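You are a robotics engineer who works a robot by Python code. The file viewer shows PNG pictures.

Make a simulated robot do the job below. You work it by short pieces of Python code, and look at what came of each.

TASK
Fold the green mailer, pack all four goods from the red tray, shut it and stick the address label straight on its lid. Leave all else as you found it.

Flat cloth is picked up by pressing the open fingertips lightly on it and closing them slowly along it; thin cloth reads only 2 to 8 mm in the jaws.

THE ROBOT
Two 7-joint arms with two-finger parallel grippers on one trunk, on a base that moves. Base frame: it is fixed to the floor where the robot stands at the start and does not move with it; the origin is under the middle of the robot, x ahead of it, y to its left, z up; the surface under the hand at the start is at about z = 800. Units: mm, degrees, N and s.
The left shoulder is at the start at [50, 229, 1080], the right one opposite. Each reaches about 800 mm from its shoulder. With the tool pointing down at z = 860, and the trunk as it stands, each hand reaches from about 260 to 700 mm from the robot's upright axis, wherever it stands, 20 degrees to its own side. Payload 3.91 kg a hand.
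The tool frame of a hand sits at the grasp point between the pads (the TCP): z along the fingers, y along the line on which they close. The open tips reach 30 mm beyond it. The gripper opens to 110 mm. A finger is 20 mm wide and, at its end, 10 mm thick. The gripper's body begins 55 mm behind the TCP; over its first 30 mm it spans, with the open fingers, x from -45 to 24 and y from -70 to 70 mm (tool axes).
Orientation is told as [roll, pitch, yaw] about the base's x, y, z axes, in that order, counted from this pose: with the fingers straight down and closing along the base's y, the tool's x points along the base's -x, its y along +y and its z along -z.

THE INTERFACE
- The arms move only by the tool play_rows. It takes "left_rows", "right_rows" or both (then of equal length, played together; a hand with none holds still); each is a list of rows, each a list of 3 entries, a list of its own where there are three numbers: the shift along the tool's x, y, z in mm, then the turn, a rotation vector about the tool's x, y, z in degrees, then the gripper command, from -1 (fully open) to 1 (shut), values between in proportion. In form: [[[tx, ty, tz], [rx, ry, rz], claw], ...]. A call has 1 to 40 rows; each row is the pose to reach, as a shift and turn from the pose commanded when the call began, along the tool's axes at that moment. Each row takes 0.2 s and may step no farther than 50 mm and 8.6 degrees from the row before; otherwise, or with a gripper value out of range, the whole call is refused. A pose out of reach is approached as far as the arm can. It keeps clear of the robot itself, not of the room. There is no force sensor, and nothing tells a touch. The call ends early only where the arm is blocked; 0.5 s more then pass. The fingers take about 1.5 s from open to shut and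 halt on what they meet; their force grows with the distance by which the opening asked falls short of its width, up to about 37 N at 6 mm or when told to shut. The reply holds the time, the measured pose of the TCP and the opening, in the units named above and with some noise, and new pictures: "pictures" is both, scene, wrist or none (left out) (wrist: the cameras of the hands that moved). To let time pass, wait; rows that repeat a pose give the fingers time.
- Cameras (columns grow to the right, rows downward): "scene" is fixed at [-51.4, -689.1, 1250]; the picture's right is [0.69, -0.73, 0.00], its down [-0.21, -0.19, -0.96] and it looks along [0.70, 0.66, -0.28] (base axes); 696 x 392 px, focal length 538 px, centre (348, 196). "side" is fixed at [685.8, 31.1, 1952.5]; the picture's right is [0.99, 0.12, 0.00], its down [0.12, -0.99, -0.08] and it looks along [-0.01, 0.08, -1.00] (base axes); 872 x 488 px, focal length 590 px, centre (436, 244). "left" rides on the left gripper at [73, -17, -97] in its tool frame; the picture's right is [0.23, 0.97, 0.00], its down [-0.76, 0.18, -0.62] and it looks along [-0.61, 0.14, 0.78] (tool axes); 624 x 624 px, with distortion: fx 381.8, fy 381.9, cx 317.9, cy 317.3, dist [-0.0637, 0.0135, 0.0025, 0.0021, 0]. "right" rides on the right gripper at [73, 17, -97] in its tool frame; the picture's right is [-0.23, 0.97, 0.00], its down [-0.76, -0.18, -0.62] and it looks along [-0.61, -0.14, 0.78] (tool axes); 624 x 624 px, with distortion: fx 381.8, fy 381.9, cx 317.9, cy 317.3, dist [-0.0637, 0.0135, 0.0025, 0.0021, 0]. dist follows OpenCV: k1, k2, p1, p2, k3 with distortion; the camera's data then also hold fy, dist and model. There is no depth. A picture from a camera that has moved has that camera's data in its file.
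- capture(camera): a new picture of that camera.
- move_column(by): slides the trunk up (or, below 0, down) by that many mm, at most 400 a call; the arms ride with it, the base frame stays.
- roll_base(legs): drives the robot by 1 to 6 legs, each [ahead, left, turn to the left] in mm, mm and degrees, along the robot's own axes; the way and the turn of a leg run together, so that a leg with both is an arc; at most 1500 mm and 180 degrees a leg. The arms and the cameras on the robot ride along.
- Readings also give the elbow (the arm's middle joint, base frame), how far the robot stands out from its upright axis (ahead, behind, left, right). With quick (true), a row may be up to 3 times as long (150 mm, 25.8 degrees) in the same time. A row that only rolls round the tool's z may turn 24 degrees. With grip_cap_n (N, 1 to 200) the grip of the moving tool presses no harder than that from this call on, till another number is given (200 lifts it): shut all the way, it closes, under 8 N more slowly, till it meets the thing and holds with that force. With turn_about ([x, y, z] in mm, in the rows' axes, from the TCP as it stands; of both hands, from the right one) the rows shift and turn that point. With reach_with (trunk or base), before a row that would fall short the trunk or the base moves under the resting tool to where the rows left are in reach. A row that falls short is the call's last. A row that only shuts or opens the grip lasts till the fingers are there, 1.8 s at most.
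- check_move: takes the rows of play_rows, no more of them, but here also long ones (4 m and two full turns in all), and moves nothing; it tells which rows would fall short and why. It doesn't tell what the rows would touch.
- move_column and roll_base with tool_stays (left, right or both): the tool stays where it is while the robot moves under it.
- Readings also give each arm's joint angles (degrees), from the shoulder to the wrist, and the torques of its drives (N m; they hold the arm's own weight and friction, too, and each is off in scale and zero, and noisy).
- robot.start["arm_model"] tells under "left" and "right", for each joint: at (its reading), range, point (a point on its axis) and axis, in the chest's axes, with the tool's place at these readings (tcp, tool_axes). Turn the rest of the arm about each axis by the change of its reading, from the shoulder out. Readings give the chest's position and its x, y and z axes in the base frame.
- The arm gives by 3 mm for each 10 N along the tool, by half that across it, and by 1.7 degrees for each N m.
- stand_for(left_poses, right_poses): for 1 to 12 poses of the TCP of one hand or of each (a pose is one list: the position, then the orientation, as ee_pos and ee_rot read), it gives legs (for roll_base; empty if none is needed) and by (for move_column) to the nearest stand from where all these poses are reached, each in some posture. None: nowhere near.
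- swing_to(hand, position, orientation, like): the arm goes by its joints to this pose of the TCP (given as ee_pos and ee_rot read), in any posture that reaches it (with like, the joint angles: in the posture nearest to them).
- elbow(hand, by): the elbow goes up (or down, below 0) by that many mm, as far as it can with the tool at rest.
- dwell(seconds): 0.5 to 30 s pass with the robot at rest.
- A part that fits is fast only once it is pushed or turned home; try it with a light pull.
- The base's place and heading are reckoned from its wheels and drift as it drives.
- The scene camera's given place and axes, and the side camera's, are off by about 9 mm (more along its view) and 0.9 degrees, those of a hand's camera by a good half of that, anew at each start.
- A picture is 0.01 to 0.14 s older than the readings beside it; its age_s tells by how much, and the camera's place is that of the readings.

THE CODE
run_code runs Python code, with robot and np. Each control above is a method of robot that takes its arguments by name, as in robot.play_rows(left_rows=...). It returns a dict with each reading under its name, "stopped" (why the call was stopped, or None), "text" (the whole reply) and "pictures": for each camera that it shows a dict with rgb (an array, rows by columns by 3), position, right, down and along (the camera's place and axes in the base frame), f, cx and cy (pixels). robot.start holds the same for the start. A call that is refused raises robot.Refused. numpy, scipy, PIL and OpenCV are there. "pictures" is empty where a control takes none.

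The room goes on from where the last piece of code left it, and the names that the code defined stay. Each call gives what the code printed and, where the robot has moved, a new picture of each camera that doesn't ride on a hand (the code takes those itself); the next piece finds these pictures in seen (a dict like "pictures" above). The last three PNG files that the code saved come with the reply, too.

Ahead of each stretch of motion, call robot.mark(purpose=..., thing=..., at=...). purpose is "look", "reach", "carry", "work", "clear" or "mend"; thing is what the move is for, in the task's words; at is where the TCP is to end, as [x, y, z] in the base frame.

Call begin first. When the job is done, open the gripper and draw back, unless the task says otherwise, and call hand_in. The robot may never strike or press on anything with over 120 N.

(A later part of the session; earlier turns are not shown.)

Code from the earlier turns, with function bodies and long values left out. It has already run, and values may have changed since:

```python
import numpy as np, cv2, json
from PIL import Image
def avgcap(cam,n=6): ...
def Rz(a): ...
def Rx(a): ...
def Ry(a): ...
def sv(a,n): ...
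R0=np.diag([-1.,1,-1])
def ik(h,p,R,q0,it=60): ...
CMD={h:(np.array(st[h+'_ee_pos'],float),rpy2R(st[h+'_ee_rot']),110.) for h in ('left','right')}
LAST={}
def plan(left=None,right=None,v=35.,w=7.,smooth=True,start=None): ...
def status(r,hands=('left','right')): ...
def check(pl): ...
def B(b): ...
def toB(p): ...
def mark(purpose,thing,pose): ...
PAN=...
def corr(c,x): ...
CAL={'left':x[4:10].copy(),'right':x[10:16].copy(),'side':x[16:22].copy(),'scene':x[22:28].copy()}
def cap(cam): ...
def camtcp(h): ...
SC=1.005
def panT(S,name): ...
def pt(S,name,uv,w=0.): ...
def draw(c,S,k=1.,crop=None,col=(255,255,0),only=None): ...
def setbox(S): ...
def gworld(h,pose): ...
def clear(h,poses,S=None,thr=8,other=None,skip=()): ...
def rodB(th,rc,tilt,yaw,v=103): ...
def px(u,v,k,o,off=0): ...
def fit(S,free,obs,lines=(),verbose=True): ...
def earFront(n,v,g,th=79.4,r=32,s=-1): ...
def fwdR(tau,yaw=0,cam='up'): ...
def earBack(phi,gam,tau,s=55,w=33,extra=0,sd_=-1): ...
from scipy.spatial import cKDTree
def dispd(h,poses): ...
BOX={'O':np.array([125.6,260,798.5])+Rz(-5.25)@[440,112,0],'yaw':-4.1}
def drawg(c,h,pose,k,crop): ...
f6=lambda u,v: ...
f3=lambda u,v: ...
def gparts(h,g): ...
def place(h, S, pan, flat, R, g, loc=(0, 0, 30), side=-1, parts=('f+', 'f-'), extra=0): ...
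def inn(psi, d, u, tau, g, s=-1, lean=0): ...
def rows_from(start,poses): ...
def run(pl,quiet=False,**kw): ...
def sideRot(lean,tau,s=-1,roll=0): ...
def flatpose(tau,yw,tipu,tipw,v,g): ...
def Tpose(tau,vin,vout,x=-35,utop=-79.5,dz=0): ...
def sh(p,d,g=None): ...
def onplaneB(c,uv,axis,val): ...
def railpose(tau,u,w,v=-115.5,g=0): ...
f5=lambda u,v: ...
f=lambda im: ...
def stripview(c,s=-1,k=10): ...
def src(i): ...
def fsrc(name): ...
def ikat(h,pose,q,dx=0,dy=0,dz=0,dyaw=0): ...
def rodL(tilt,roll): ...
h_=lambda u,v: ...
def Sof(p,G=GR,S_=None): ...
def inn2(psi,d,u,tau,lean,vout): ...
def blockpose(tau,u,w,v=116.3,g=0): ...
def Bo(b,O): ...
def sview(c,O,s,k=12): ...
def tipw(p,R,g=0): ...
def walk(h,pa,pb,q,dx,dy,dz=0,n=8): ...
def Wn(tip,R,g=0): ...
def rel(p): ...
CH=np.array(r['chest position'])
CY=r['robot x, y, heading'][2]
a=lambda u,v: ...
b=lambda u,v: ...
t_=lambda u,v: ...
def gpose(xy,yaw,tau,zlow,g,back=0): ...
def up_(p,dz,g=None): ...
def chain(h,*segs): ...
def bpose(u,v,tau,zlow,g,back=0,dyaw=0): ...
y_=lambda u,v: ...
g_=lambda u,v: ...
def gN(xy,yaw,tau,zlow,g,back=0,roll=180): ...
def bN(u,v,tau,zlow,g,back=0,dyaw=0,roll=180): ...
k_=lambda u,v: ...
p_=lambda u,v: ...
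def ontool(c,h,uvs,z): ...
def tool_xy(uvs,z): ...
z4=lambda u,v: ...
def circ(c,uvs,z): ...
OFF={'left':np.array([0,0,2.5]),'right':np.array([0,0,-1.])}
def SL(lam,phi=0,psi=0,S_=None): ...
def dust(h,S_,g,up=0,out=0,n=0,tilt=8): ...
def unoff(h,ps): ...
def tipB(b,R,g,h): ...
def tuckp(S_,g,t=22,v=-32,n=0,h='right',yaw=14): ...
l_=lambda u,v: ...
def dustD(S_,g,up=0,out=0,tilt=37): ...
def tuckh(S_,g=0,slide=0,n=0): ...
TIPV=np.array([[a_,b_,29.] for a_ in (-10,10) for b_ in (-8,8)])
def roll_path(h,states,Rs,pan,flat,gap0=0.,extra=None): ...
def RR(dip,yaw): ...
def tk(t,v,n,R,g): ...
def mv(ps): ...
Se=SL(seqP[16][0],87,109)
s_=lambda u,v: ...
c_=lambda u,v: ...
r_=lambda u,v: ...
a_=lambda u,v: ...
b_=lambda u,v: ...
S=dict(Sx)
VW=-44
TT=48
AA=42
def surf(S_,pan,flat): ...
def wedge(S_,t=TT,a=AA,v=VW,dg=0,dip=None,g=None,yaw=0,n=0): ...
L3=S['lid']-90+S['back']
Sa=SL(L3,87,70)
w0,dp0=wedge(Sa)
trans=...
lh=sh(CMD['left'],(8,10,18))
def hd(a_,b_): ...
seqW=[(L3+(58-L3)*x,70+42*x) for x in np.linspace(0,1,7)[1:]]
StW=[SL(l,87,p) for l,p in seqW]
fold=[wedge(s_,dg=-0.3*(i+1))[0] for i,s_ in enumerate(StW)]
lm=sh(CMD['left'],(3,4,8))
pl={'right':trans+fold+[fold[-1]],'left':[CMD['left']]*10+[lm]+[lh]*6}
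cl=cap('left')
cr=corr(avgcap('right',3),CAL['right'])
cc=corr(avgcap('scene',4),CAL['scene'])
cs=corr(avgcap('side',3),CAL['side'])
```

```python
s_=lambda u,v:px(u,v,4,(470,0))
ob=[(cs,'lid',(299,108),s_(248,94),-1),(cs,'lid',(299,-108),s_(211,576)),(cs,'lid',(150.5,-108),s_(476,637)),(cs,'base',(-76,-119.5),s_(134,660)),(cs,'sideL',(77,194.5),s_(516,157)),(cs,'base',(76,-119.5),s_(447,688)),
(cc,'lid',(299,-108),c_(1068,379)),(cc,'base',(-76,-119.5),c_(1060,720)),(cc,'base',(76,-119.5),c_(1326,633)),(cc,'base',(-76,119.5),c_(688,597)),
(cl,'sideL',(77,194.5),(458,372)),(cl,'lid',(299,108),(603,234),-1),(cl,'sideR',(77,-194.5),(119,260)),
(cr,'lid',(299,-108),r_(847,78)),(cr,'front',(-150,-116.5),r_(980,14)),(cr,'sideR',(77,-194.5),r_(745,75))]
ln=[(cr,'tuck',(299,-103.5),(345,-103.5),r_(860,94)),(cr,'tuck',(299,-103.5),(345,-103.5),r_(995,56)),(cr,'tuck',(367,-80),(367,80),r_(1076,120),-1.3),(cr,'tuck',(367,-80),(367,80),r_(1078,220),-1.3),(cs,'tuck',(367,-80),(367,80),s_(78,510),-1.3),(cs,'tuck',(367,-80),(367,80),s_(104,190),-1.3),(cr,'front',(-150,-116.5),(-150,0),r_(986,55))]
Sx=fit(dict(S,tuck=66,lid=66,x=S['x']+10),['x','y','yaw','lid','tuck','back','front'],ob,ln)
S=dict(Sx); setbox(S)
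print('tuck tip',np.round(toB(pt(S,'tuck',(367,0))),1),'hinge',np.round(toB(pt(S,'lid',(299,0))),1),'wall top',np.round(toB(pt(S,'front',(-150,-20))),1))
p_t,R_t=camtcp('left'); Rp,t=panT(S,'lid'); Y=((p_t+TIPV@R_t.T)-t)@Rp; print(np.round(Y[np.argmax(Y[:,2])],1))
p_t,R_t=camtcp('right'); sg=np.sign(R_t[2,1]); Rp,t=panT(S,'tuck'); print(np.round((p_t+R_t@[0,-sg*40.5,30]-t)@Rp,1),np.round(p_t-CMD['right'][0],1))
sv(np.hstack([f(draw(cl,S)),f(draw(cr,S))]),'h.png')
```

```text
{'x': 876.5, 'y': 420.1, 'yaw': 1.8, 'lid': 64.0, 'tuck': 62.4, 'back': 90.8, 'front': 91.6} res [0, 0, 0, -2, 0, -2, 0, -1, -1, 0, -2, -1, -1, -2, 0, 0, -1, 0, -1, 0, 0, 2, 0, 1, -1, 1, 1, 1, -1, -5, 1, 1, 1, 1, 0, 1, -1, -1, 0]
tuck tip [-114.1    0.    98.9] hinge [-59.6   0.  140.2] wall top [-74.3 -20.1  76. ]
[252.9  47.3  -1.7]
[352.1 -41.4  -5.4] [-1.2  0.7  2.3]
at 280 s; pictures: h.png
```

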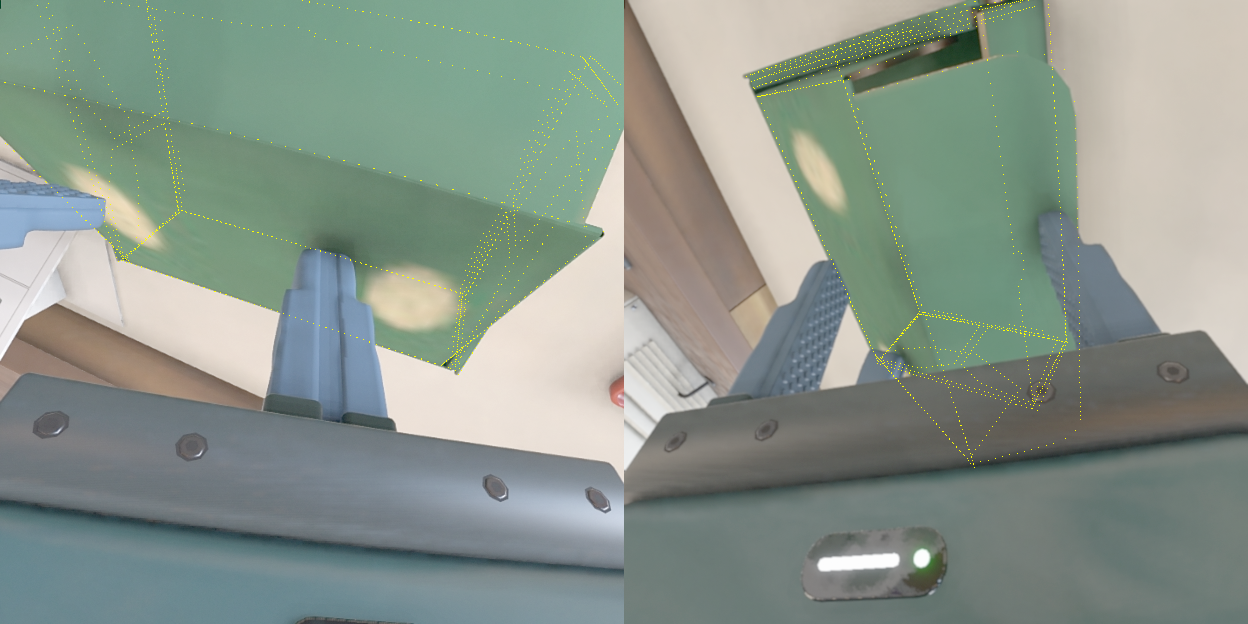

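```python
from scipy.optimize import linprog
def need(lam,psi,t,a,Mres,mut=0.28,Wt_=3.3):
    L=0.149; l,p=np.radians([lam,psi]); es=np.array([-np.sin(l),np.cos(l)]); ed=np.array([-np.cos(l),-np.sin(l)])
    et=np.cos(p)*es+np.sin(p)*ed; nt=-np.sin(p)*es+np.cos(p)*ed
    Mt=0.29*min(1+0.002*(psi-80),(psi-40)/40); N1=Mt/t
    P1=L*es+t*et; P2=(L-a)*es; cr_=lambda r,f:r[0]*f[1]-r[1]*f[0]
    for mu in np.arange(0,2,0.02):
        # x = T1,N2,T2
        F=np.array([et,ed,es]).T; F0=N1*nt
        Aeq=[[cr_(P1,et),cr_(P2,ed),0]]; beq=[Mres-cr_(P1,F0)]
        A=[[1,0,0],[-1,0,0],[0,-mu,1],[0,-mu,-1],F[0]+mut*F[1],-F[0]+mut*F[1]]; b=[mu*N1,mu*N1,0,0,mut*(Wt_-F0[1])-F0[0],mut*(Wt_-F0[1])+F0[0]]
        if linprog([0,0,0],A,b,Aeq,beq,bounds=[(None,None),(0,None),(None,None)]).status==0: return round(mu,2)
    return 9
for t,a in ((0.052,0.042),(0.052,0.06),(0.052,0.025),(0.06,0.05)):
    for lam,M in ((64,0.38),(64,0.15),(58,0.1),(58,0.33),(45,0.05),(45,0.25)):
        print(t,a,lam,M,[need(lam,p,t,a,M) for p in (62,70,80,90,100,110)])
```

```text
0.052 0.042 64 0.38 [np.float64(0.3), np.float64(0.64), np.float64(0.7), np.float64(0.54), np.float64(0.42), np.float64(0.32)]
0.052 0.042 64 0.15 [np.float64(1.18), np.float64(1.12), np.float64(1.0), np.float64(0.82), np.float64(0.66), np.float64(0.54)]
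0.052 0.042 58 0.1 [np.float64(1.3), np.float64(1.2), np.float64(1.06), np.float64(0.86), np.float64(0.72), np.float64(0.58)]
0.052 0.042 58 0.33 [np.float64(0.38), np.float64(0.7), np.float64(0.72), np.float64(0.56), np.float64(0.44), np.float64(0.32)]
0.052 0.042 45 0.05 [np.float64(1.4), np.float64(1.28), np.float64(1.1), np.float64(0.92), np.float64(0.76), np.float64(0.62)]
0.052 0.042 45 0.25 [np.float64(0.44), np.float64(0.74), np.float64(0.74), np.float64(0.58), np.float64(0.44), np.float64(0.32)]
0.052 0.06 64 0.38 [np.float64(0.18), np.float64(0.54), np.float64(0.58), np.float64(0.44), np.float64(0.32), np.float64(0.22)]
0.052 0.06 64 0.15 [np.float64(1.04), np.float64(1.0), np.float64(0.88), np.float64(0.72), np.float64(0.56), np.float64(0.44)]
0.052 0.06 58 0.1 [np.float64(1.18), np.float64(1.08), np.float64(0.94), np.float64(0.76), np.float64(0.6), np.float64(0.48)]
0.052 0.06 58 0.33 [np.float64(0.28), np.float64(0.58), np.float64(0.6), np.float64(0.46), np.float64(0.34), np.float64(0.22)]
0.052 0.06 45 0.05 [np.float64(1.26), np.float64(1.14), np.float64(0.96), np.float64(0.78), np.float64(0.62), np.float64(0.48)]
0.052 0.06 45 0.25 [np.float64(0.4), np.float64(0.62), np.float64(0.62), np.float64(0.46), np.float64(0.32), np.float64(0.2)]
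0.052 0.025 64 0.38 [np.float64(0.44), np.float64(0.76), np.float64(0.8), np.float64(0.66), np.float64(0.52), np.float64(0.42)]
0.052 0.025 64 0.15 [np.float64(1.3), np.float64(1.24), np.float64(1.1), np.float64(0.92), np.float64(0.76), np.float64(0.62)]
0.052 0.025 58 0.1 [np.float64(1.44), np.float64(1.32), np.float64(1.18), np.float64(0.98), np.float64(0.82), np.float64(0.68)]
0.052 0.025 58 0.33 [np.float64(0.5), np.float64(0.82), np.float64(0.84), np.float64(0.68), np.float64(0.54), np.float64(0.42)]
0.052 0.025 45 0.05 [np.float64(1.56), np.float64(1.42), np.float64(1.24), np.float64(1.04), np.float64(0.88), np.float64(0.74)]
0.052 0.025 45 0.25 [np.float64(0.52), np.float64(0.86), np.float64(0.88), np.float64(0.72), np.float64(0.56), np.float64(0.44)]
0.06 0.05 64 0.38 [np.float64(0.0), np.float64(0.5), np.float64(0.6), np.float64(0.48), np.float64(0.36), np.float64(0.26)]
0.06 0.05 64 0.15 [np.float64(1.1), np.float64(1.08), np.float64(0.96), np.float64(0.78), np.float64(0.64), np.float64(0.5)]
0.06 0.05 58 0.1 [np.float64(1.24), np.float64(1.16), np.float64(1.02), np.float64(0.84), np.float64(0.68), np.float64(0.56)]
0.06 0.05 58 0.33 [np.float64(0.06), np.float64(0.56), np.float64(0.64), np.float64(0.5), np.float64(0.36), np.float64(0.26)]
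0.06 0.05 45 0.05 [np.float64(1.36), np.float64(1.24), np.float64(1.08), np.float64(0.9), np.float64(0.74), np.float64(0.6)]
0.06 0.05 45 0.25 [np.float64(0.28), np.float64(0.62), np.float64(0.68), np.float64(0.52), np.float64(0.38), np.float64(0.26)]
at 280 s; pictures: none, as the robot has not moved
```

```python
L3=S['lid']-90+S['back']; Sa=SL(L3,87,S['tuck']); print(L3)
pR=CMD['right']; sg=np.sign(pR[1][2,1]); Rp,t=panT(Sa,'tuck')
Y=(pR[0]-OFF['right']+pR[1]@[0,-sg*pR[2]/2,30]-t)@Rp; print(Y, (pR[1][:,2]@Rp))
EL=(-1.35-Y[2])/(pR[1][:,2]@Rp[:,2]); print('EL',EL)
TT=(Y[0]+EL*(pR[1][:,2]@Rp[:,0]))/SC-299; VW=Y[1]/SC; AA=62; print(TT,VW)
def wedge(S_,t=None,a=None,v=None,dg=0,dip=None,g=None,yaw=0):
    t=TT if t is None else t; a=AA if a is None else a; v=VW if v is None else v
    P1=surf(S_,'tuck',(299+t,v)); P2=surf(S_,'lid',(299-a,v)); d=Rz(-BOX['yaw'])@(P2-P1)
    dp=90-np.degrees(np.arctan2(d[2],d[0])) if dip is None else dip
    gg=np.linalg.norm(d)+dg if g is None else g
    R=Rz(BOX['yaw'])@RR(dp,yaw); sg=np.sign(R[2,1])
    return (P1+sg*R[:,1]*gg/2-R[:,2]*(30+EL)+OFF['right'],R,float(gg)),dp
w0,dp0=wedge(Sa); print(dp0,w0[2])
trans=[wedge(Sa,dip=d,g=g)[0] for d,g in [(66,89),(73,96),(79.5,w0[2]),(dp0-2.5,w0[2])]]+[w0]
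seqW=[(L3,69),(L3,76),(L3-0.2,82),(L3-0.8,88),(62.3,94),(60.8,100),(59.8,106),(59.5,112)]
StW=[SL(l,87,p) for l,p in seqW]; fold=[wedge(s_,dg=-min(1.5,0.5*(i+1)))[0] for i,s_ in enumerate(StW)]
print([(round(wedge(s_)[1]),round(p[2],1)) for s_,p in zip(StW,fold)])
print('tip',[np.round(toB(pt(s_,'tuck',(367,0)))[[0,2]]).tolist() for s_ in StW])
lsb=sh(CMD['left'],(-25,125,60))
La=plan(left=[sh(CMD['left'],(3,14,16)),lsb],v=18)['left']
Rr_=[pR]+trans+fold[:4]; print(len(La),len(Rr_)); La=(La+[La[-1]]*10)[:max(len(La),len(Rr_))]; Rr_+=[Rr_[-1]]*(len(La)-len(Rr_))
print([hd(a_,b_) for a_,b_ in zip(La,Rr_)])
pl={'left':La,'right':Rr_}; assert check(pl)
mark('mend','green mailer: tuck flap',fold[-1])
r=run(pl)
Se=StW[3]
cl=cap('left'); cr=cap('right'); cc=corr(avgcap('scene',4),CAL['scene']); cs=corr(avgcap('side',3),CAL['side'])
sv(np.hstack([f(draw(cs,Se,4,(470,0,620,200))),f(draw(cc,Se,6.4,(225,115,350,240)))]),'g.png')
sv(np.hstack([f(draw(cl,Se)),f(draw(cr,Se))]),'h.png')
```

```text
64.74989874535376
[351.8 -42.1  -3.4] [0.1 0.  1. ]
EL 2.11484038348953
51.35577375674109 -41.92930444825685
87.24018964511602 98.97817335701875
[(84, 95.1), (81, 90.7), (79, 86.5), (77, 82.7), (76, 78.6), (75, 74.2), (74, 69.7), (72, 65.0)]
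tip [[-109.0, 93.0], [-103.0, 87.0], [-97.0, 84.0], [-91.0, 82.0], [-84.0, 83.0], [-77.0, 85.0], [-70.0, 85.0], [-63.0, 85.0]]
10 10
[39, 46, 47, 51, 65, 81, 94, 108, 122, 130]
t 283.2
  left box [-35.1 170.8 214.5] err [ 0.3 -0.4 -0.4] rot [-0.2 -0.2  0.1] gap 0.1 q [115, 31, -112, 82, 116, -66, 47] tau [19.13, -1.4, 8.48, -2.43, 0.09, 0.25, -0.01]
  right box [-52.2 -41.8 137.7] err [-1.1  0.3  1. ] rot [ 0.1  0.3 -0.1] gap 82.4 q [108, 21, -114, 80, 101, -68, -41] tau [15.05, -1.05, 5.61, -1.36, -0.37, 0.26, 0.11]
at 283 s; pictures: scene, side, g.png, h.png
```

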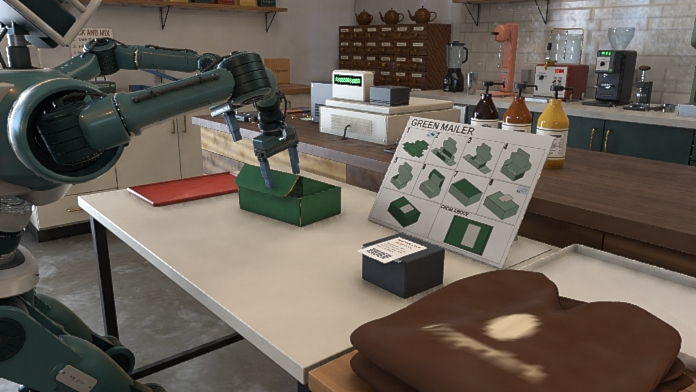

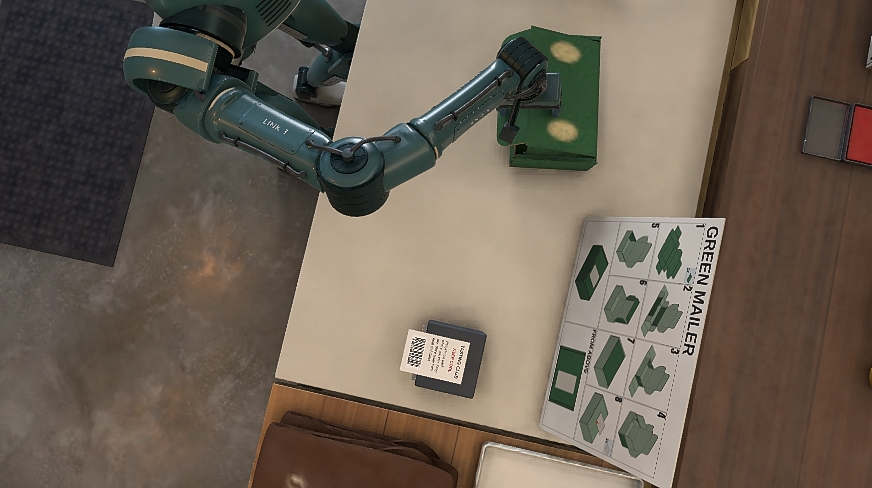

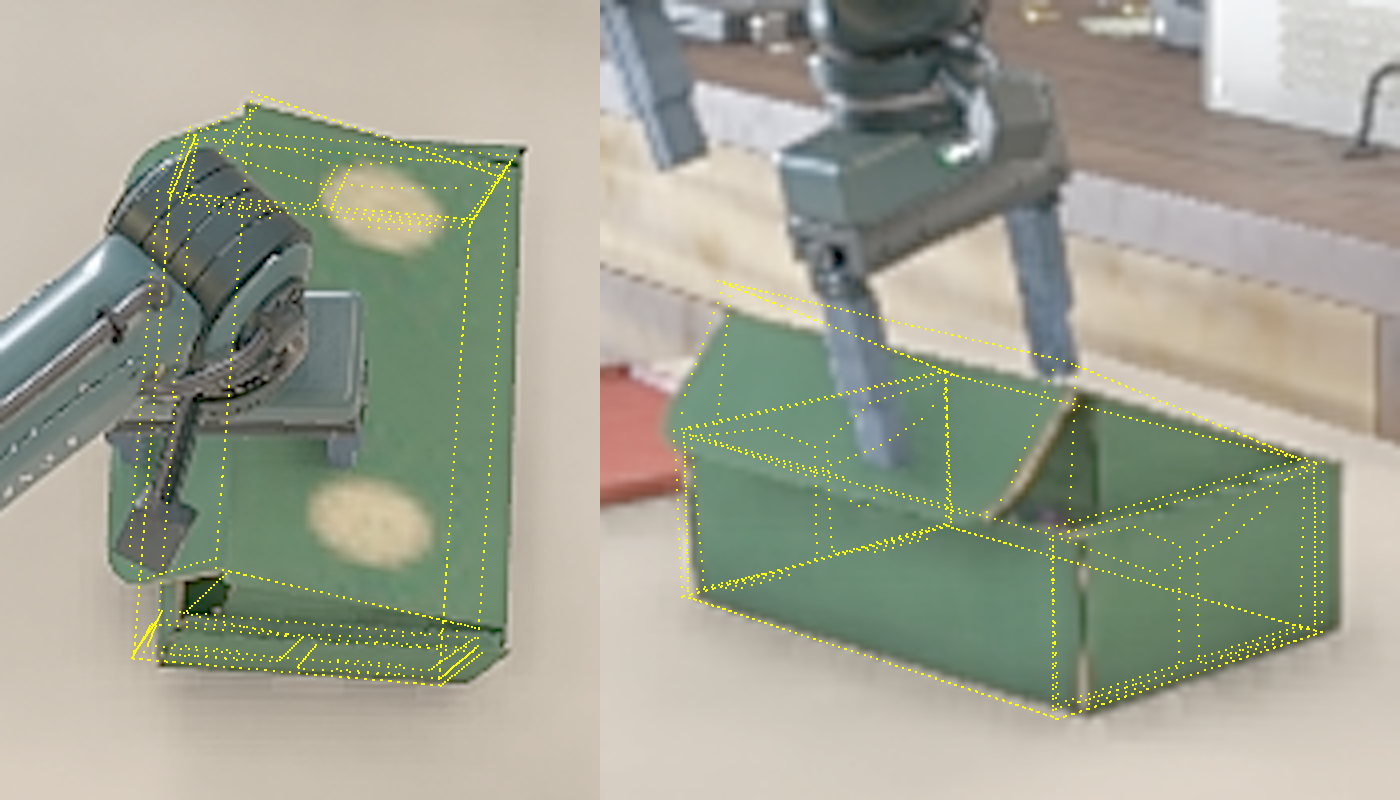

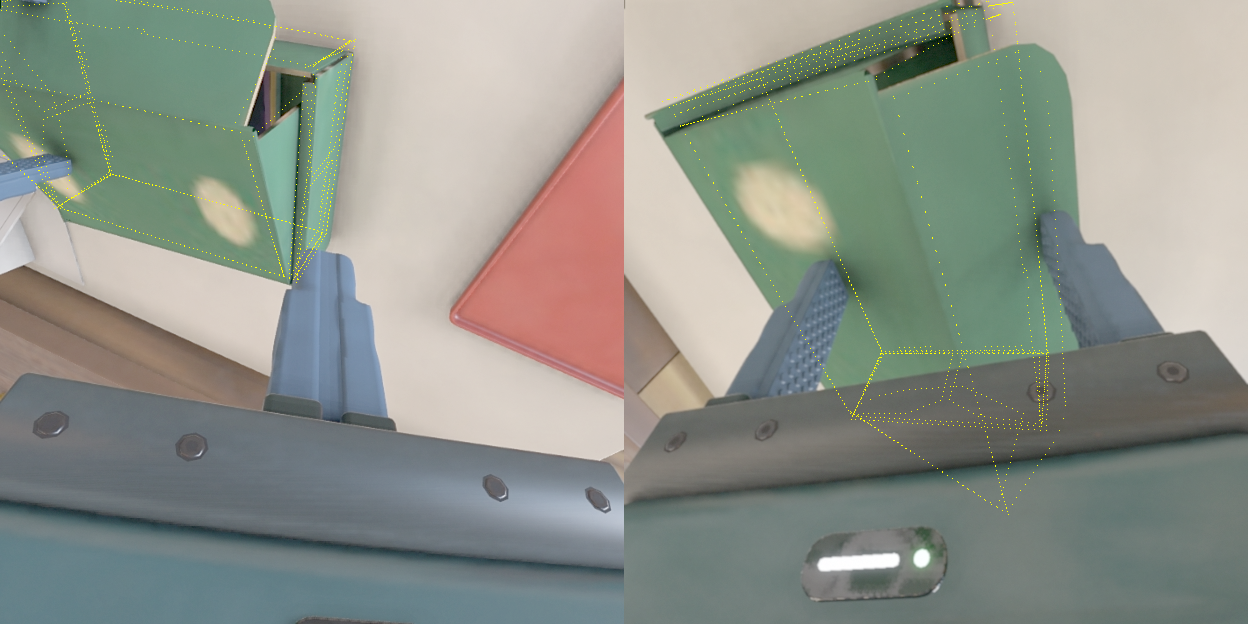

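```python
import inspect
cl=corr(avgcap('left',3),CAL['left']) if 'left' in CAL else cap('left'); cr=corr(avgcap('right',3),CAL['right']); cc=corr(avgcap('scene',6),CAL['scene']); cs=corr(avgcap('side',4),CAL['side'])
print(CAL)
sv(np.hstack([f(draw(cs,None,4,(470,0,620,200))),f(draw(cc,None,6.4,(225,115,350,240)))]),'g.png')
sv(np.hstack([f(draw(cl,None)),f(draw(cr,None))]),'h.png')
sv(np.vstack([np.asarray(Image.fromarray(cs['rgb']).resize((1308,732))),np.asarray(Image.fromarray(cc['rgb']).resize((1308,737)))]),'i.png')
print(PAN)
print(LAST['r']['text'])
```

```text
{'left': array([-0.3, -3.4, -1.5, -0.1,  0.5,  0.5]), 'right': array([ 3.1,  2.9, -4. , -0.2,  0.4,  0.3]), 'side': array([ 1.9,  0.2, -6.4,  0. , -0.7, -0.1]), 'scene': array([ 0.7, -2.5,  9.3, -0.5,  0.1,  0.5])}
{'base': [(-76, -119.5), (76, -119.5), (76, 119.5), (-76, 119.5)], 'front': [(-76, 116.5), (-150, 116.5), (np.float64(-150.0), np.float64(10.5)), (np.float64(-144.75), np.float64(9.093266739736606)), (np.float64(-140.9067332602634), np.float64(5.250000000000001)), (np.float64(-139.5), np.float64(6.429395695523604e-16)), (np.float64(-140.9067332602634), np.float64(-5.249999999999997)), (np.float64(-144.75), np.float64(-9.093266739736606)), (np.float64(-150.0), np.float64(-10.5)), (-150, -116.5), (-76, -116.5)], 'back': [(76, 116.5), (150.5, 116.5), (150.5, -116.5), (76, -116.5)], 'lid': [(150.5, 108), (299, 108), (299, -108), (150.5, -108)], 'tuck': [(299, 103.5), (350, 103), (358, 100.5), (364, 95), (367, 85), (367, -85), (364, -95), (358, -100.5), (350, -103), (299, -103.5)], 'efL': [(-79, 116.5), (-79, 184), (-80.5, 187), (-83, 188), (-132, 188), (-145, 162), (-148, 116.5)], 'ebL': [(79, 116.5), (79, 184), (80.5, 187), (83, 188), (132, 188), (145, 162), (148, 116.5)], 'sideL': [(-77, 119.5),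 (77, 119.5), (77, 194.5), (-77, 194.5)], 'stripL': [(-73, 194.5), (73, 194.5), (73, 201), (-73, 201)], 'inL': [(-73, 201), (73, 201), (70, 274), (-70, 274)], 'dustL': [(153, 108), (155, 118), (162, 132), (180, 150), (216, 174), (270, 174), (292, 108)], 'efR': [(-79, -116.5), (-79, -184), (-80.5, -187), (-83, -188), (-132, -188), (-145, -162), (-148, -116.5)], 'ebR': [(79, -116.5), (79, -184), (80.5, -187), (83, -188), (132, -188), (145, -162), (148, -116.5)], 'sideR': [(-77, -119.5), (77, -119.5), (77, -194.5), (-77, -194.5)], 'stripR': [(-73, -194.5), (73, -194.5), (73, -201), (-73, -201)], 'inR': [(-73, -201), (73, -201), (70, -274), (-70, -274)], 'dustR': [(153, -108), (155, -118), (162, -132), (180, -150), (216, -174), (270, -174), (292, -108)]}
time_s: 283.2
left_ee_pos: [836.1, 589.8, 1013.0]
left_ee_rot: [-16.4, -9.8, -2.2]
left_finger_gap: 0.1
left_joint angles: [115.2, 31.3, -112.1, 82.4, 116.2, -66.4, 46.6]
left_joint torques: [19.13, -1.4, 8.48, -2.43, 0.09, 0.25, -0.01]
left_elbow: [604.8, 866.6, 1209.5]
right_ee_pos: [825.7, 376.7, 936.2]
right_ee_rot: [-12.6, -0.1, 91.7]
right_finger_gap: 82.4
right_joint angles: [108.4, 20.9, -114.4, 80.1, 100.8, -67.8, -41.0]
right_joint torques: [15.05, -1.05, 5.61, -1.36, -0.37, 0.26, 0.11]
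right_elbow: [572.8, 173.5, 1185.4]
left joints allow a turn about the tool's z of: [220.0, -140.0]
right joints allow a turn about the tool's z of: [220.0, -130.0]
trunk travel left (down, up): [-321.0, 182.0]
robot x, y, heading: [272.9, 519.8, -5.5]
stands out: [624.0, 295.0, 446.0, 395.0]
chest position: [271.1, 522.6, 1099.1]
chest axes: [[0.9959, -0.0904, 0.0002], [0.0904, 0.9959, 0.0001], [-0.0002, 0.0, 1.0]]
at 283 s; pictures: g.png, h.png, i.png
```

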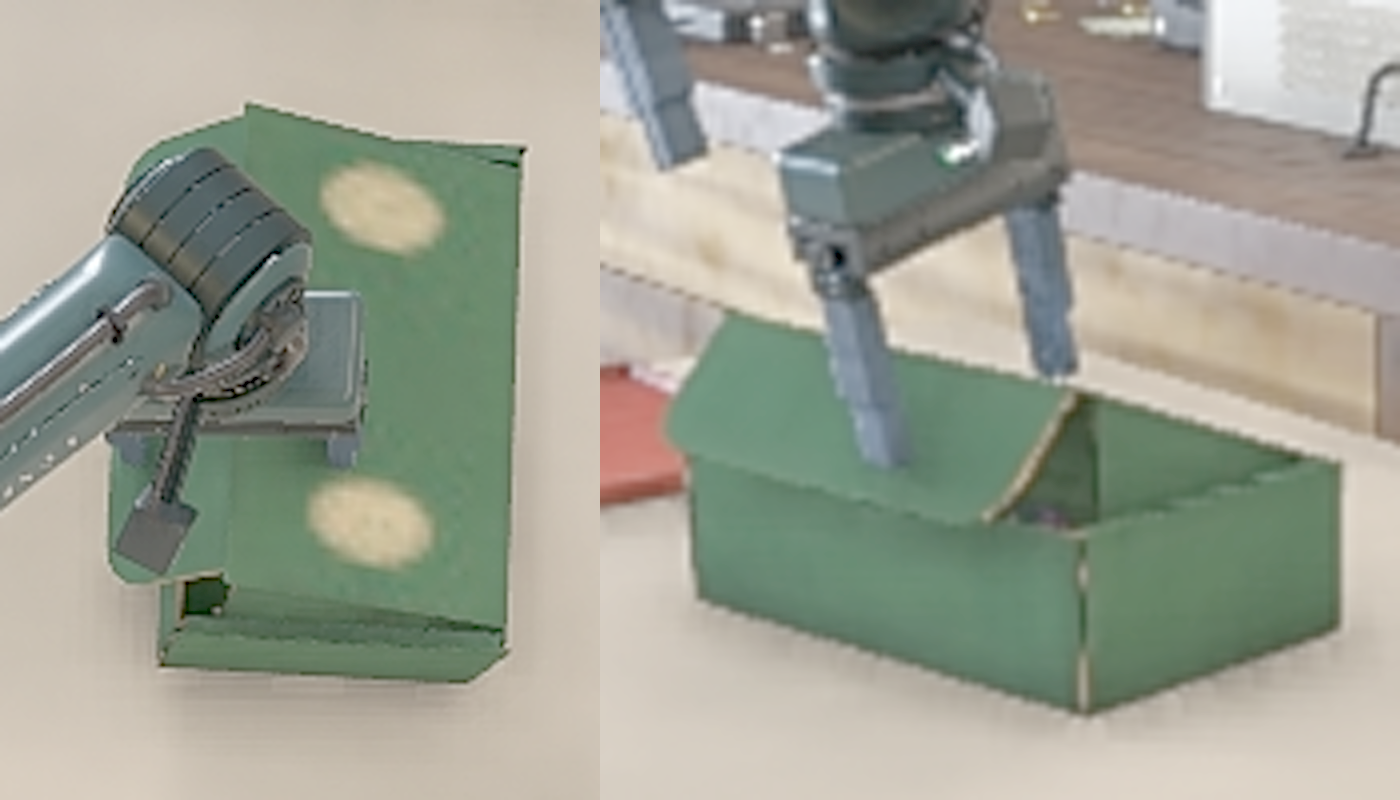

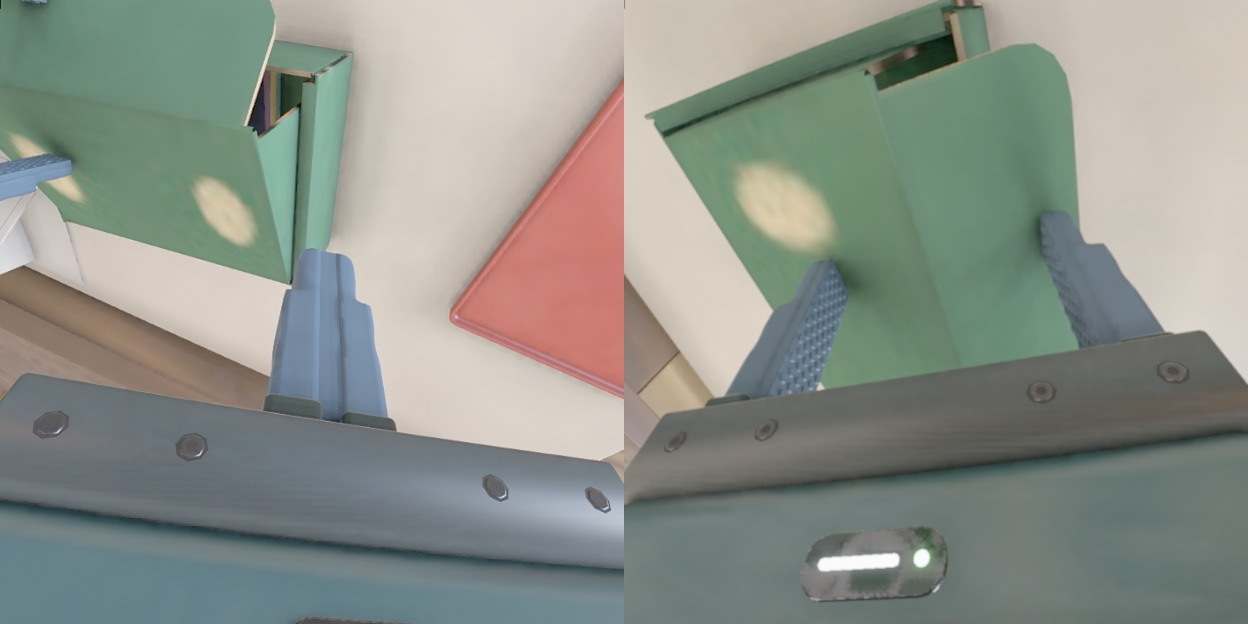

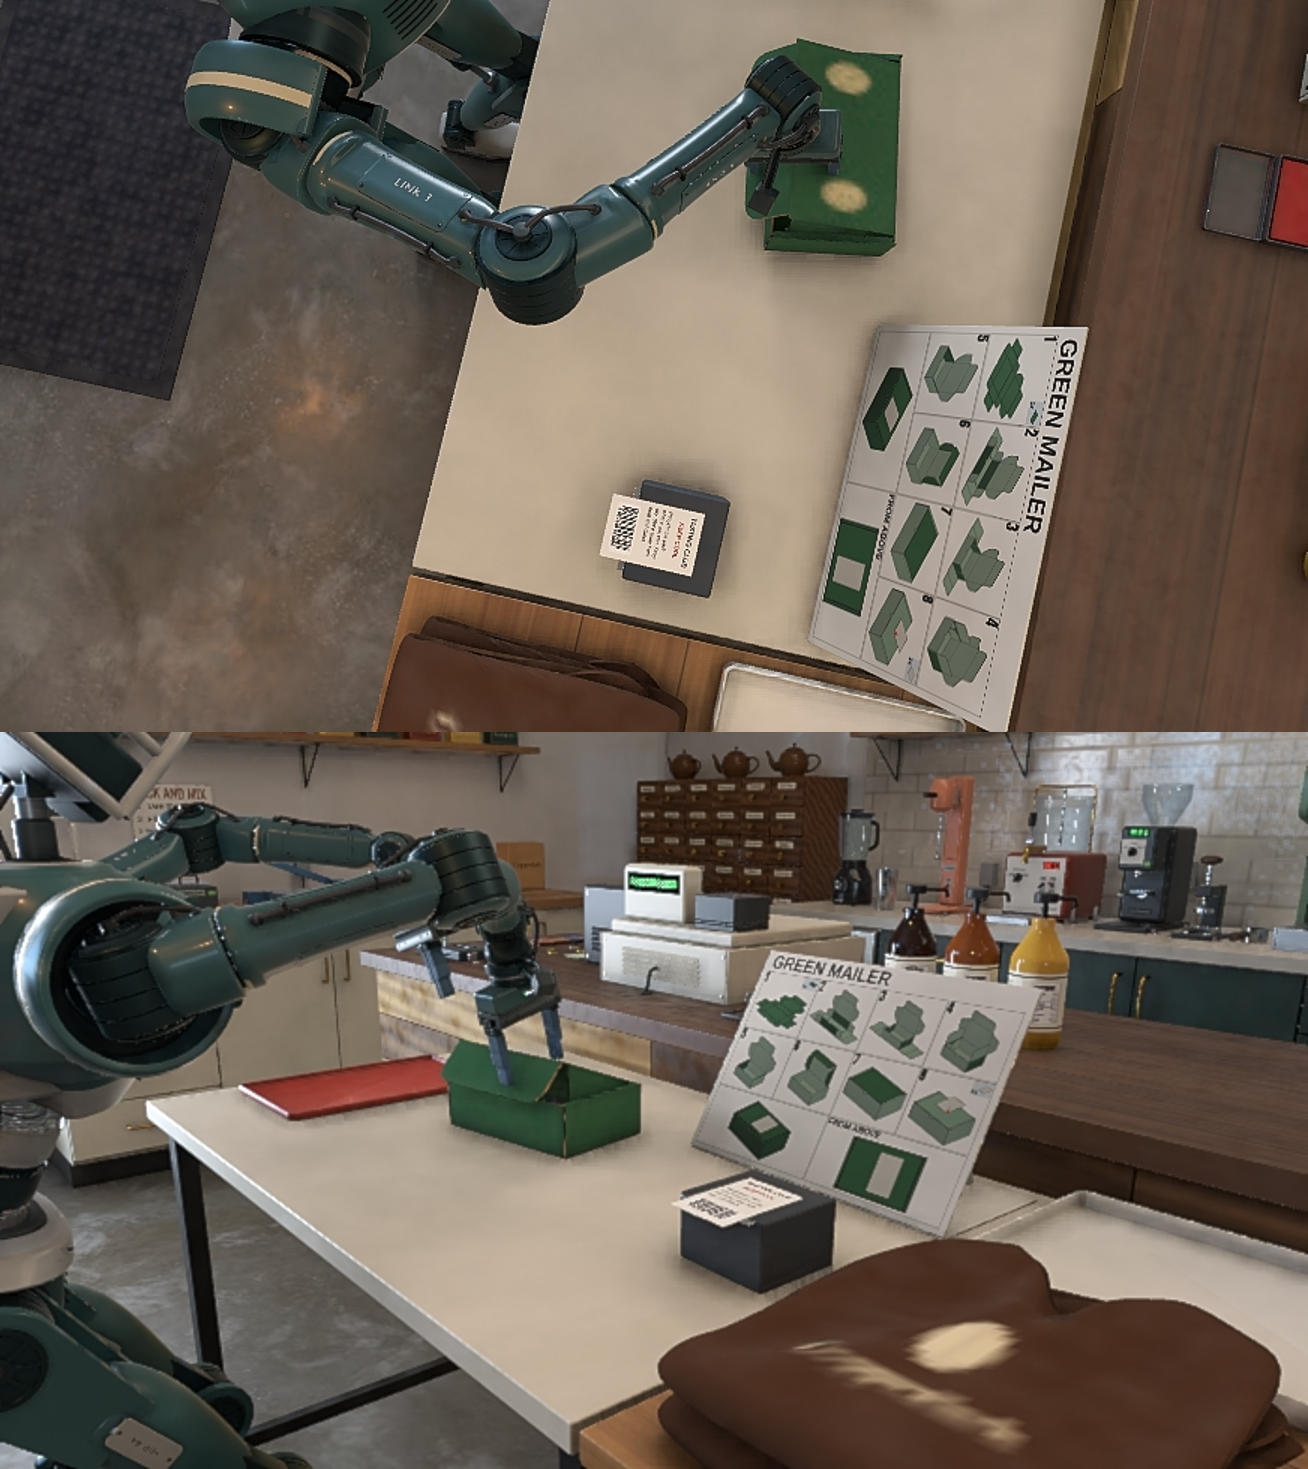

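```python
s_=lambda u,v:px(u,v,4,(470,0))
c_=lambda u,v:px(u,v,6.4,(225,115),600)
r_=lambda u,v:(u-624,v)
ob=[(cs,'lid',(299,108),s_(247,102),-1),(cs,'lid',(299,-108),s_(229,578)),(cs,'lid',(150.5,-108),s_(503,628)),(cs,'base',(-76,-119.5),s_(160,665)),(cs,'sideL',(77,194.5),s_(525,147)),(cs,'base',(76,-119.5),s_(470,683)),(cs,'sideR',(77,-194.5),s_(508,650)),
(cc,'lid',(299,-108),c_(1078,394)),(cc,'base',(-76,-119.5),c_(1085,715)),(cc,'base',(76,-119.5),c_(1340,630)),(cc,'base',(-76,119.5),c_(700,598)),(cc,'lid',(299,108),c_(727,313)),
(cl,'lid',(299,108),(255,130),-1),(cl,'lid',(150.5,108),(290,283),-1),(cl,'sideL',(-77,194.5),(319,76)),
(cr,'lid',(299,-108),r_(868,72)),(cr,'sideR',(77,-194.5),r_(646,116)),(cr,'lid',(150.5,-108),r_(664,137))]
ln=[(cr,'tuck',(299,-103.5),(345,-103.5),r_(880,91)),(cr,'tuck',(299,-103.5),(345,-103.5),r_(1005,47)),(cr,'tuck',(367,-80),(367,80),r_(1072,110),-1.3),(cr,'tuck',(367,-80),(367,80),r_(1081,225),-1.3),(cs,'tuck',(367,-80),(367,80),s_(107,540),-1.3),(cl,'tuck',(299,103.5),(345,103.5),(268,62))]
Sx=fit(dict(S,tuck=62,lid=71,x=884,y=421,yaw=4.3),['x','y','yaw','lid','tuck','back'],ob,ln)
S=dict(Sx); setbox(S)
print('tuck tip',np.round(toB(pt(S,'tuck',(367,0))),1),'hinge',np.round(toB(pt(S,'lid',(299,0))),1),'wall top',np.round(toB(pt(S,'front',(-150,-20))),1))
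sv(np.hstack([f(draw(cs,S,4,(470,0,620,200))),f(draw(cc,S,6.4,(225,115,350,240)))]),'g.png')
sv(np.hstack([f(draw(cl,S)),f(draw(cr,S))]),'h.png')
print(rel(BOX['O']))
```

```text
{'x': 887.2, 'y': 421.6, 'yaw': 3.5, 'lid': 69.5, 'tuck': 65.8, 'back': 90.1} res [1, 1, 0, 0, 2, -1, 0, -1, 1, 1, -1, -1, 1, -1, 1, -1, 0, -1, -1, -1, 0, -1, 0, -1, -4, 0, -4, 3, -5, -1, 4, 1, 0, 0, -1, 2, 0, 0, 1, -1, -1, 3]
tuck tip [-111.6   -0.    80.1] hinge [-63.5   0.  128.8] wall top [-74.3 -20.1  76. ]
[625. -40. 798.]
at 283 s; pictures: g.png, h.png
```

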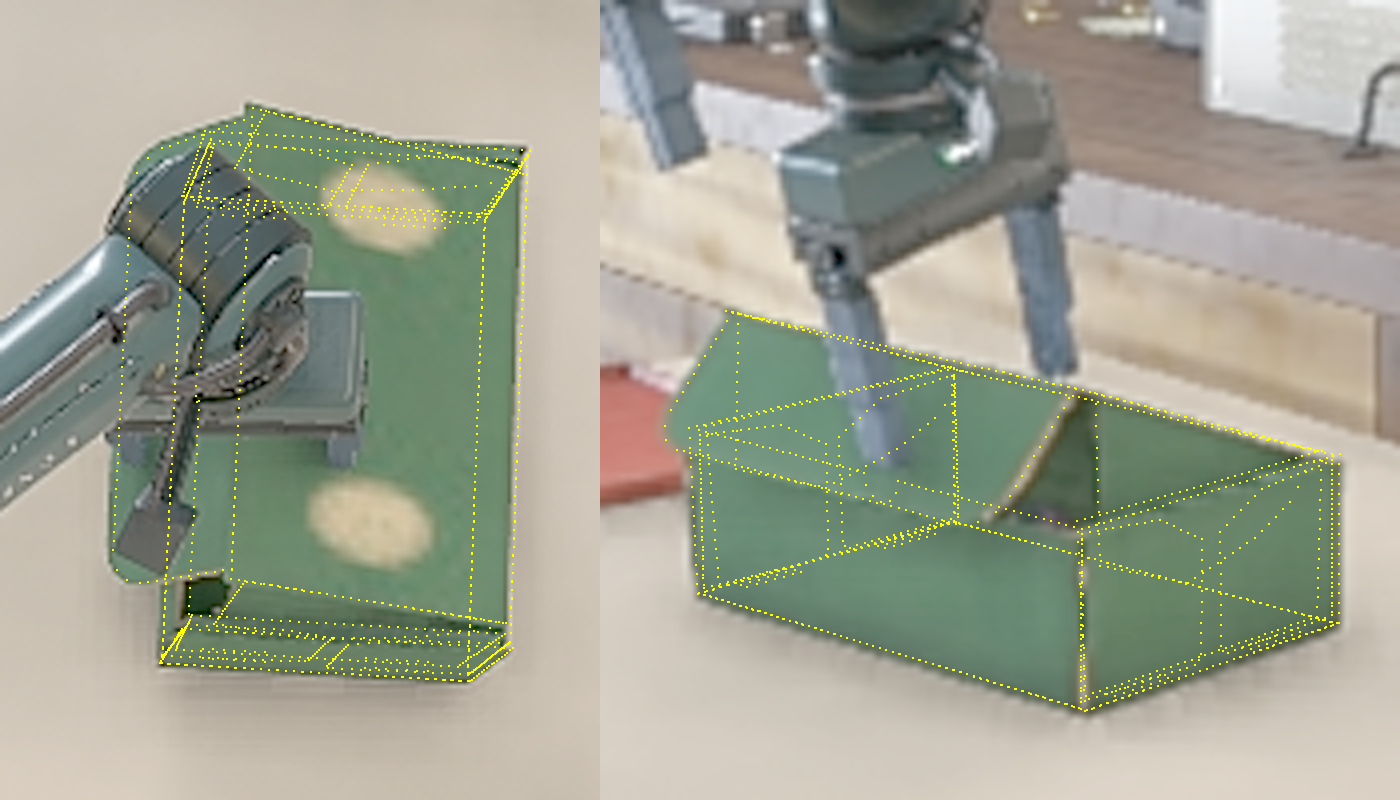

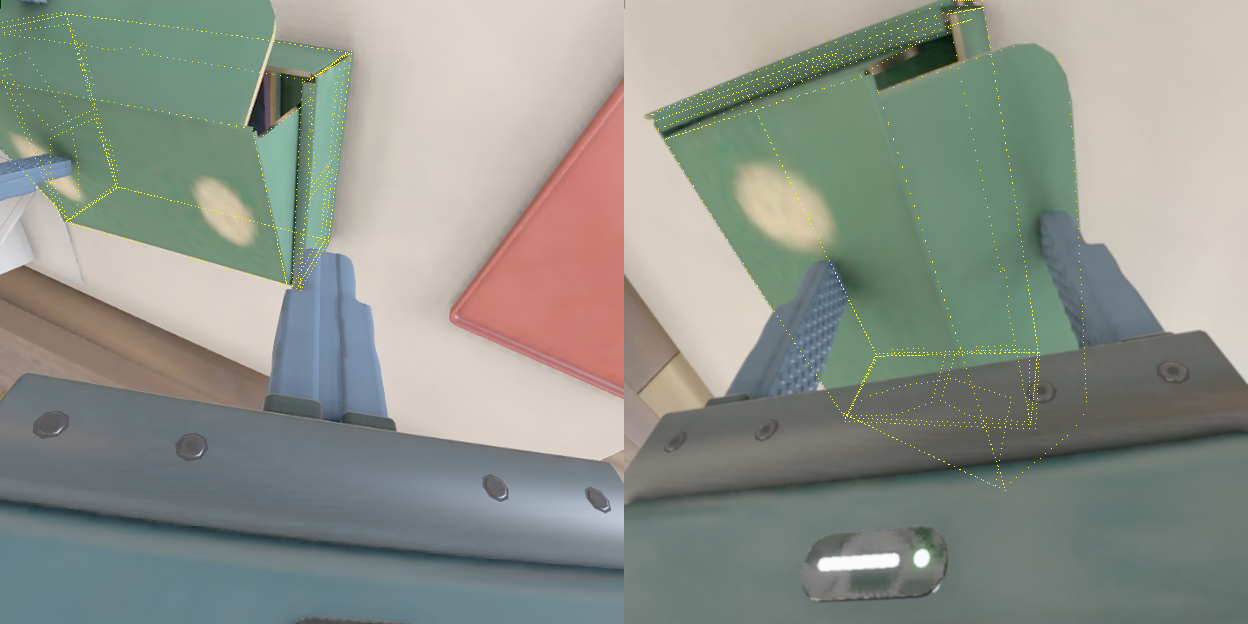

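```python
import re
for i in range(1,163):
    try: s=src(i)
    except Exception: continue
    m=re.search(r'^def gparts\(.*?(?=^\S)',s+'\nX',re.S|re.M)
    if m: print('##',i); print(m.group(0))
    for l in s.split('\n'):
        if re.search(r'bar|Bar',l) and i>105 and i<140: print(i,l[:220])
L3=S['lid']-90+S['back']; Sa=SL(L3,87,S['tuck'])
for nm,(p_,R_) in (('cmd',(CMD['right'][0]-OFF['right'],CMD['right'][1])),('cam',camtcp('right'))):
    sg=np.sign(R_[2,1]); Rp,t=panT(Sa,'tuck')
    print(nm,np.round((p_+R_@[0,-sg*41.2,30]-t)@Rp,1)); Rp,t=panT(Sa,'lid'); print(np.round((p_+R_@[0,sg*41.2,30]-t)@Rp,1))
print(EL,TT,VW,SC,CH,CY)
def ikT(h,pose,q,turn): return ik(h,Rz(-CY-turn)@(pose[0]-CH),Rz(-CY-turn)@pose[1],q,it=80)
for turn in (0,-10,-15,-20,-25):
    o=[]
    for tilt,lean,v0 in ((10,16,25),(10,16,45),(15,16,35),(5,16,35)):
        R=Rz(BOX['yaw'])@Rx(-lean)@Ry(-tilt)@R0; p=B((88,v0,84))
        q,e,a_,pts=ikT('left',(p,R),LAST['r']['left_joint angles'],turn); o.append((round(e),round(q[3])))
    q,e,a_,pts=ikT('right',CMD['right'],LAST['r']['right_joint angles'],turn); o.append(('R now',round(e),round(q[3])))
    print(turn,o)
```

```text
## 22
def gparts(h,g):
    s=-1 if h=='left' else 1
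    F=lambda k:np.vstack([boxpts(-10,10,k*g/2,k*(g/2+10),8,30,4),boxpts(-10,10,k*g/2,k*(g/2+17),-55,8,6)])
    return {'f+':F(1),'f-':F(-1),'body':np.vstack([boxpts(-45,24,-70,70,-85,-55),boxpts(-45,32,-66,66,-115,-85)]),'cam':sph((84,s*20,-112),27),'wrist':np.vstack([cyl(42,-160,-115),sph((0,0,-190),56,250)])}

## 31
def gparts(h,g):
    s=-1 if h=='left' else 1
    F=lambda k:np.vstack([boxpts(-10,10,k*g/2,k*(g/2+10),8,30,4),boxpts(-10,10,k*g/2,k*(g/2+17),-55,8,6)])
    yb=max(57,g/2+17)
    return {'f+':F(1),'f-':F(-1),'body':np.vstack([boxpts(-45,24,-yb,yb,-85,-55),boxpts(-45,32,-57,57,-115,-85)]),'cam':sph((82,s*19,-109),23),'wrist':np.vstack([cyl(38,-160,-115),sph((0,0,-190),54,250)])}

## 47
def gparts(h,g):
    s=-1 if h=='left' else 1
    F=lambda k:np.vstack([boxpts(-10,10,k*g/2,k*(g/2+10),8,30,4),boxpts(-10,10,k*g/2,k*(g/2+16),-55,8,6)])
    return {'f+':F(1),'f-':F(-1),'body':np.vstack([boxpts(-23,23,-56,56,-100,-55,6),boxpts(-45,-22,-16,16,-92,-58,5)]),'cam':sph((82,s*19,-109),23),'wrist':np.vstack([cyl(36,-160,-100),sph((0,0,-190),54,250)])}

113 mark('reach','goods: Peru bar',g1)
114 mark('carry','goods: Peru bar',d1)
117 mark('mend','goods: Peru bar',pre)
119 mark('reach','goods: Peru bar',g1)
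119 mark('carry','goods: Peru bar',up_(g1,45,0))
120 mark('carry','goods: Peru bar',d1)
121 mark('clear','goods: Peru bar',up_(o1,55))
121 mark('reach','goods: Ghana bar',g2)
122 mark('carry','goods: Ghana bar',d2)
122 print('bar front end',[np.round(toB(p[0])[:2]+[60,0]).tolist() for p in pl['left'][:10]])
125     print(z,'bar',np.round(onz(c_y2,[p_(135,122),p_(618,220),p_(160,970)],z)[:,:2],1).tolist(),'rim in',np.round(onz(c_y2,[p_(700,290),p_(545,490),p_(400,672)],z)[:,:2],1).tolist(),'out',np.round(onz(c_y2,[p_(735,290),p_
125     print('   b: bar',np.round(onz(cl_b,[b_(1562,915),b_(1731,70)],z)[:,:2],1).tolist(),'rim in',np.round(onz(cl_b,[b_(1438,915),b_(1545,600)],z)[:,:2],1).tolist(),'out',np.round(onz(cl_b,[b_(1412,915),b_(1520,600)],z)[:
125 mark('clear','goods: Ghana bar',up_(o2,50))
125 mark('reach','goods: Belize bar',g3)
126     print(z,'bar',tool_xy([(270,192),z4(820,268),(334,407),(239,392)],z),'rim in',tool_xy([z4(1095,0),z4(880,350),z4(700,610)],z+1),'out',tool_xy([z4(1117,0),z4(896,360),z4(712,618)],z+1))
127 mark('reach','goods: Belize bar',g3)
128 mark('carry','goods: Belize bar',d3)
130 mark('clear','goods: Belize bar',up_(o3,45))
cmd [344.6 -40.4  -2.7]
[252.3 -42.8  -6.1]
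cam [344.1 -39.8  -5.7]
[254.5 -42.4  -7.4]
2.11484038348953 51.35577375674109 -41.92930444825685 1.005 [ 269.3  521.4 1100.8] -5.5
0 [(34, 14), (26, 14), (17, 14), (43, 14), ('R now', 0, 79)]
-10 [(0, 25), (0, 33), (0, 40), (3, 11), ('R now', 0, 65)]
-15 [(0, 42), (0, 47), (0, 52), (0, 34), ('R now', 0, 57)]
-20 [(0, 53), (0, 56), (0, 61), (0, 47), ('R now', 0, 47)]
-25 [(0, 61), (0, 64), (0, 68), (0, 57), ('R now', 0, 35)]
at 283 s; pictures: none, as the robot has not moved
```

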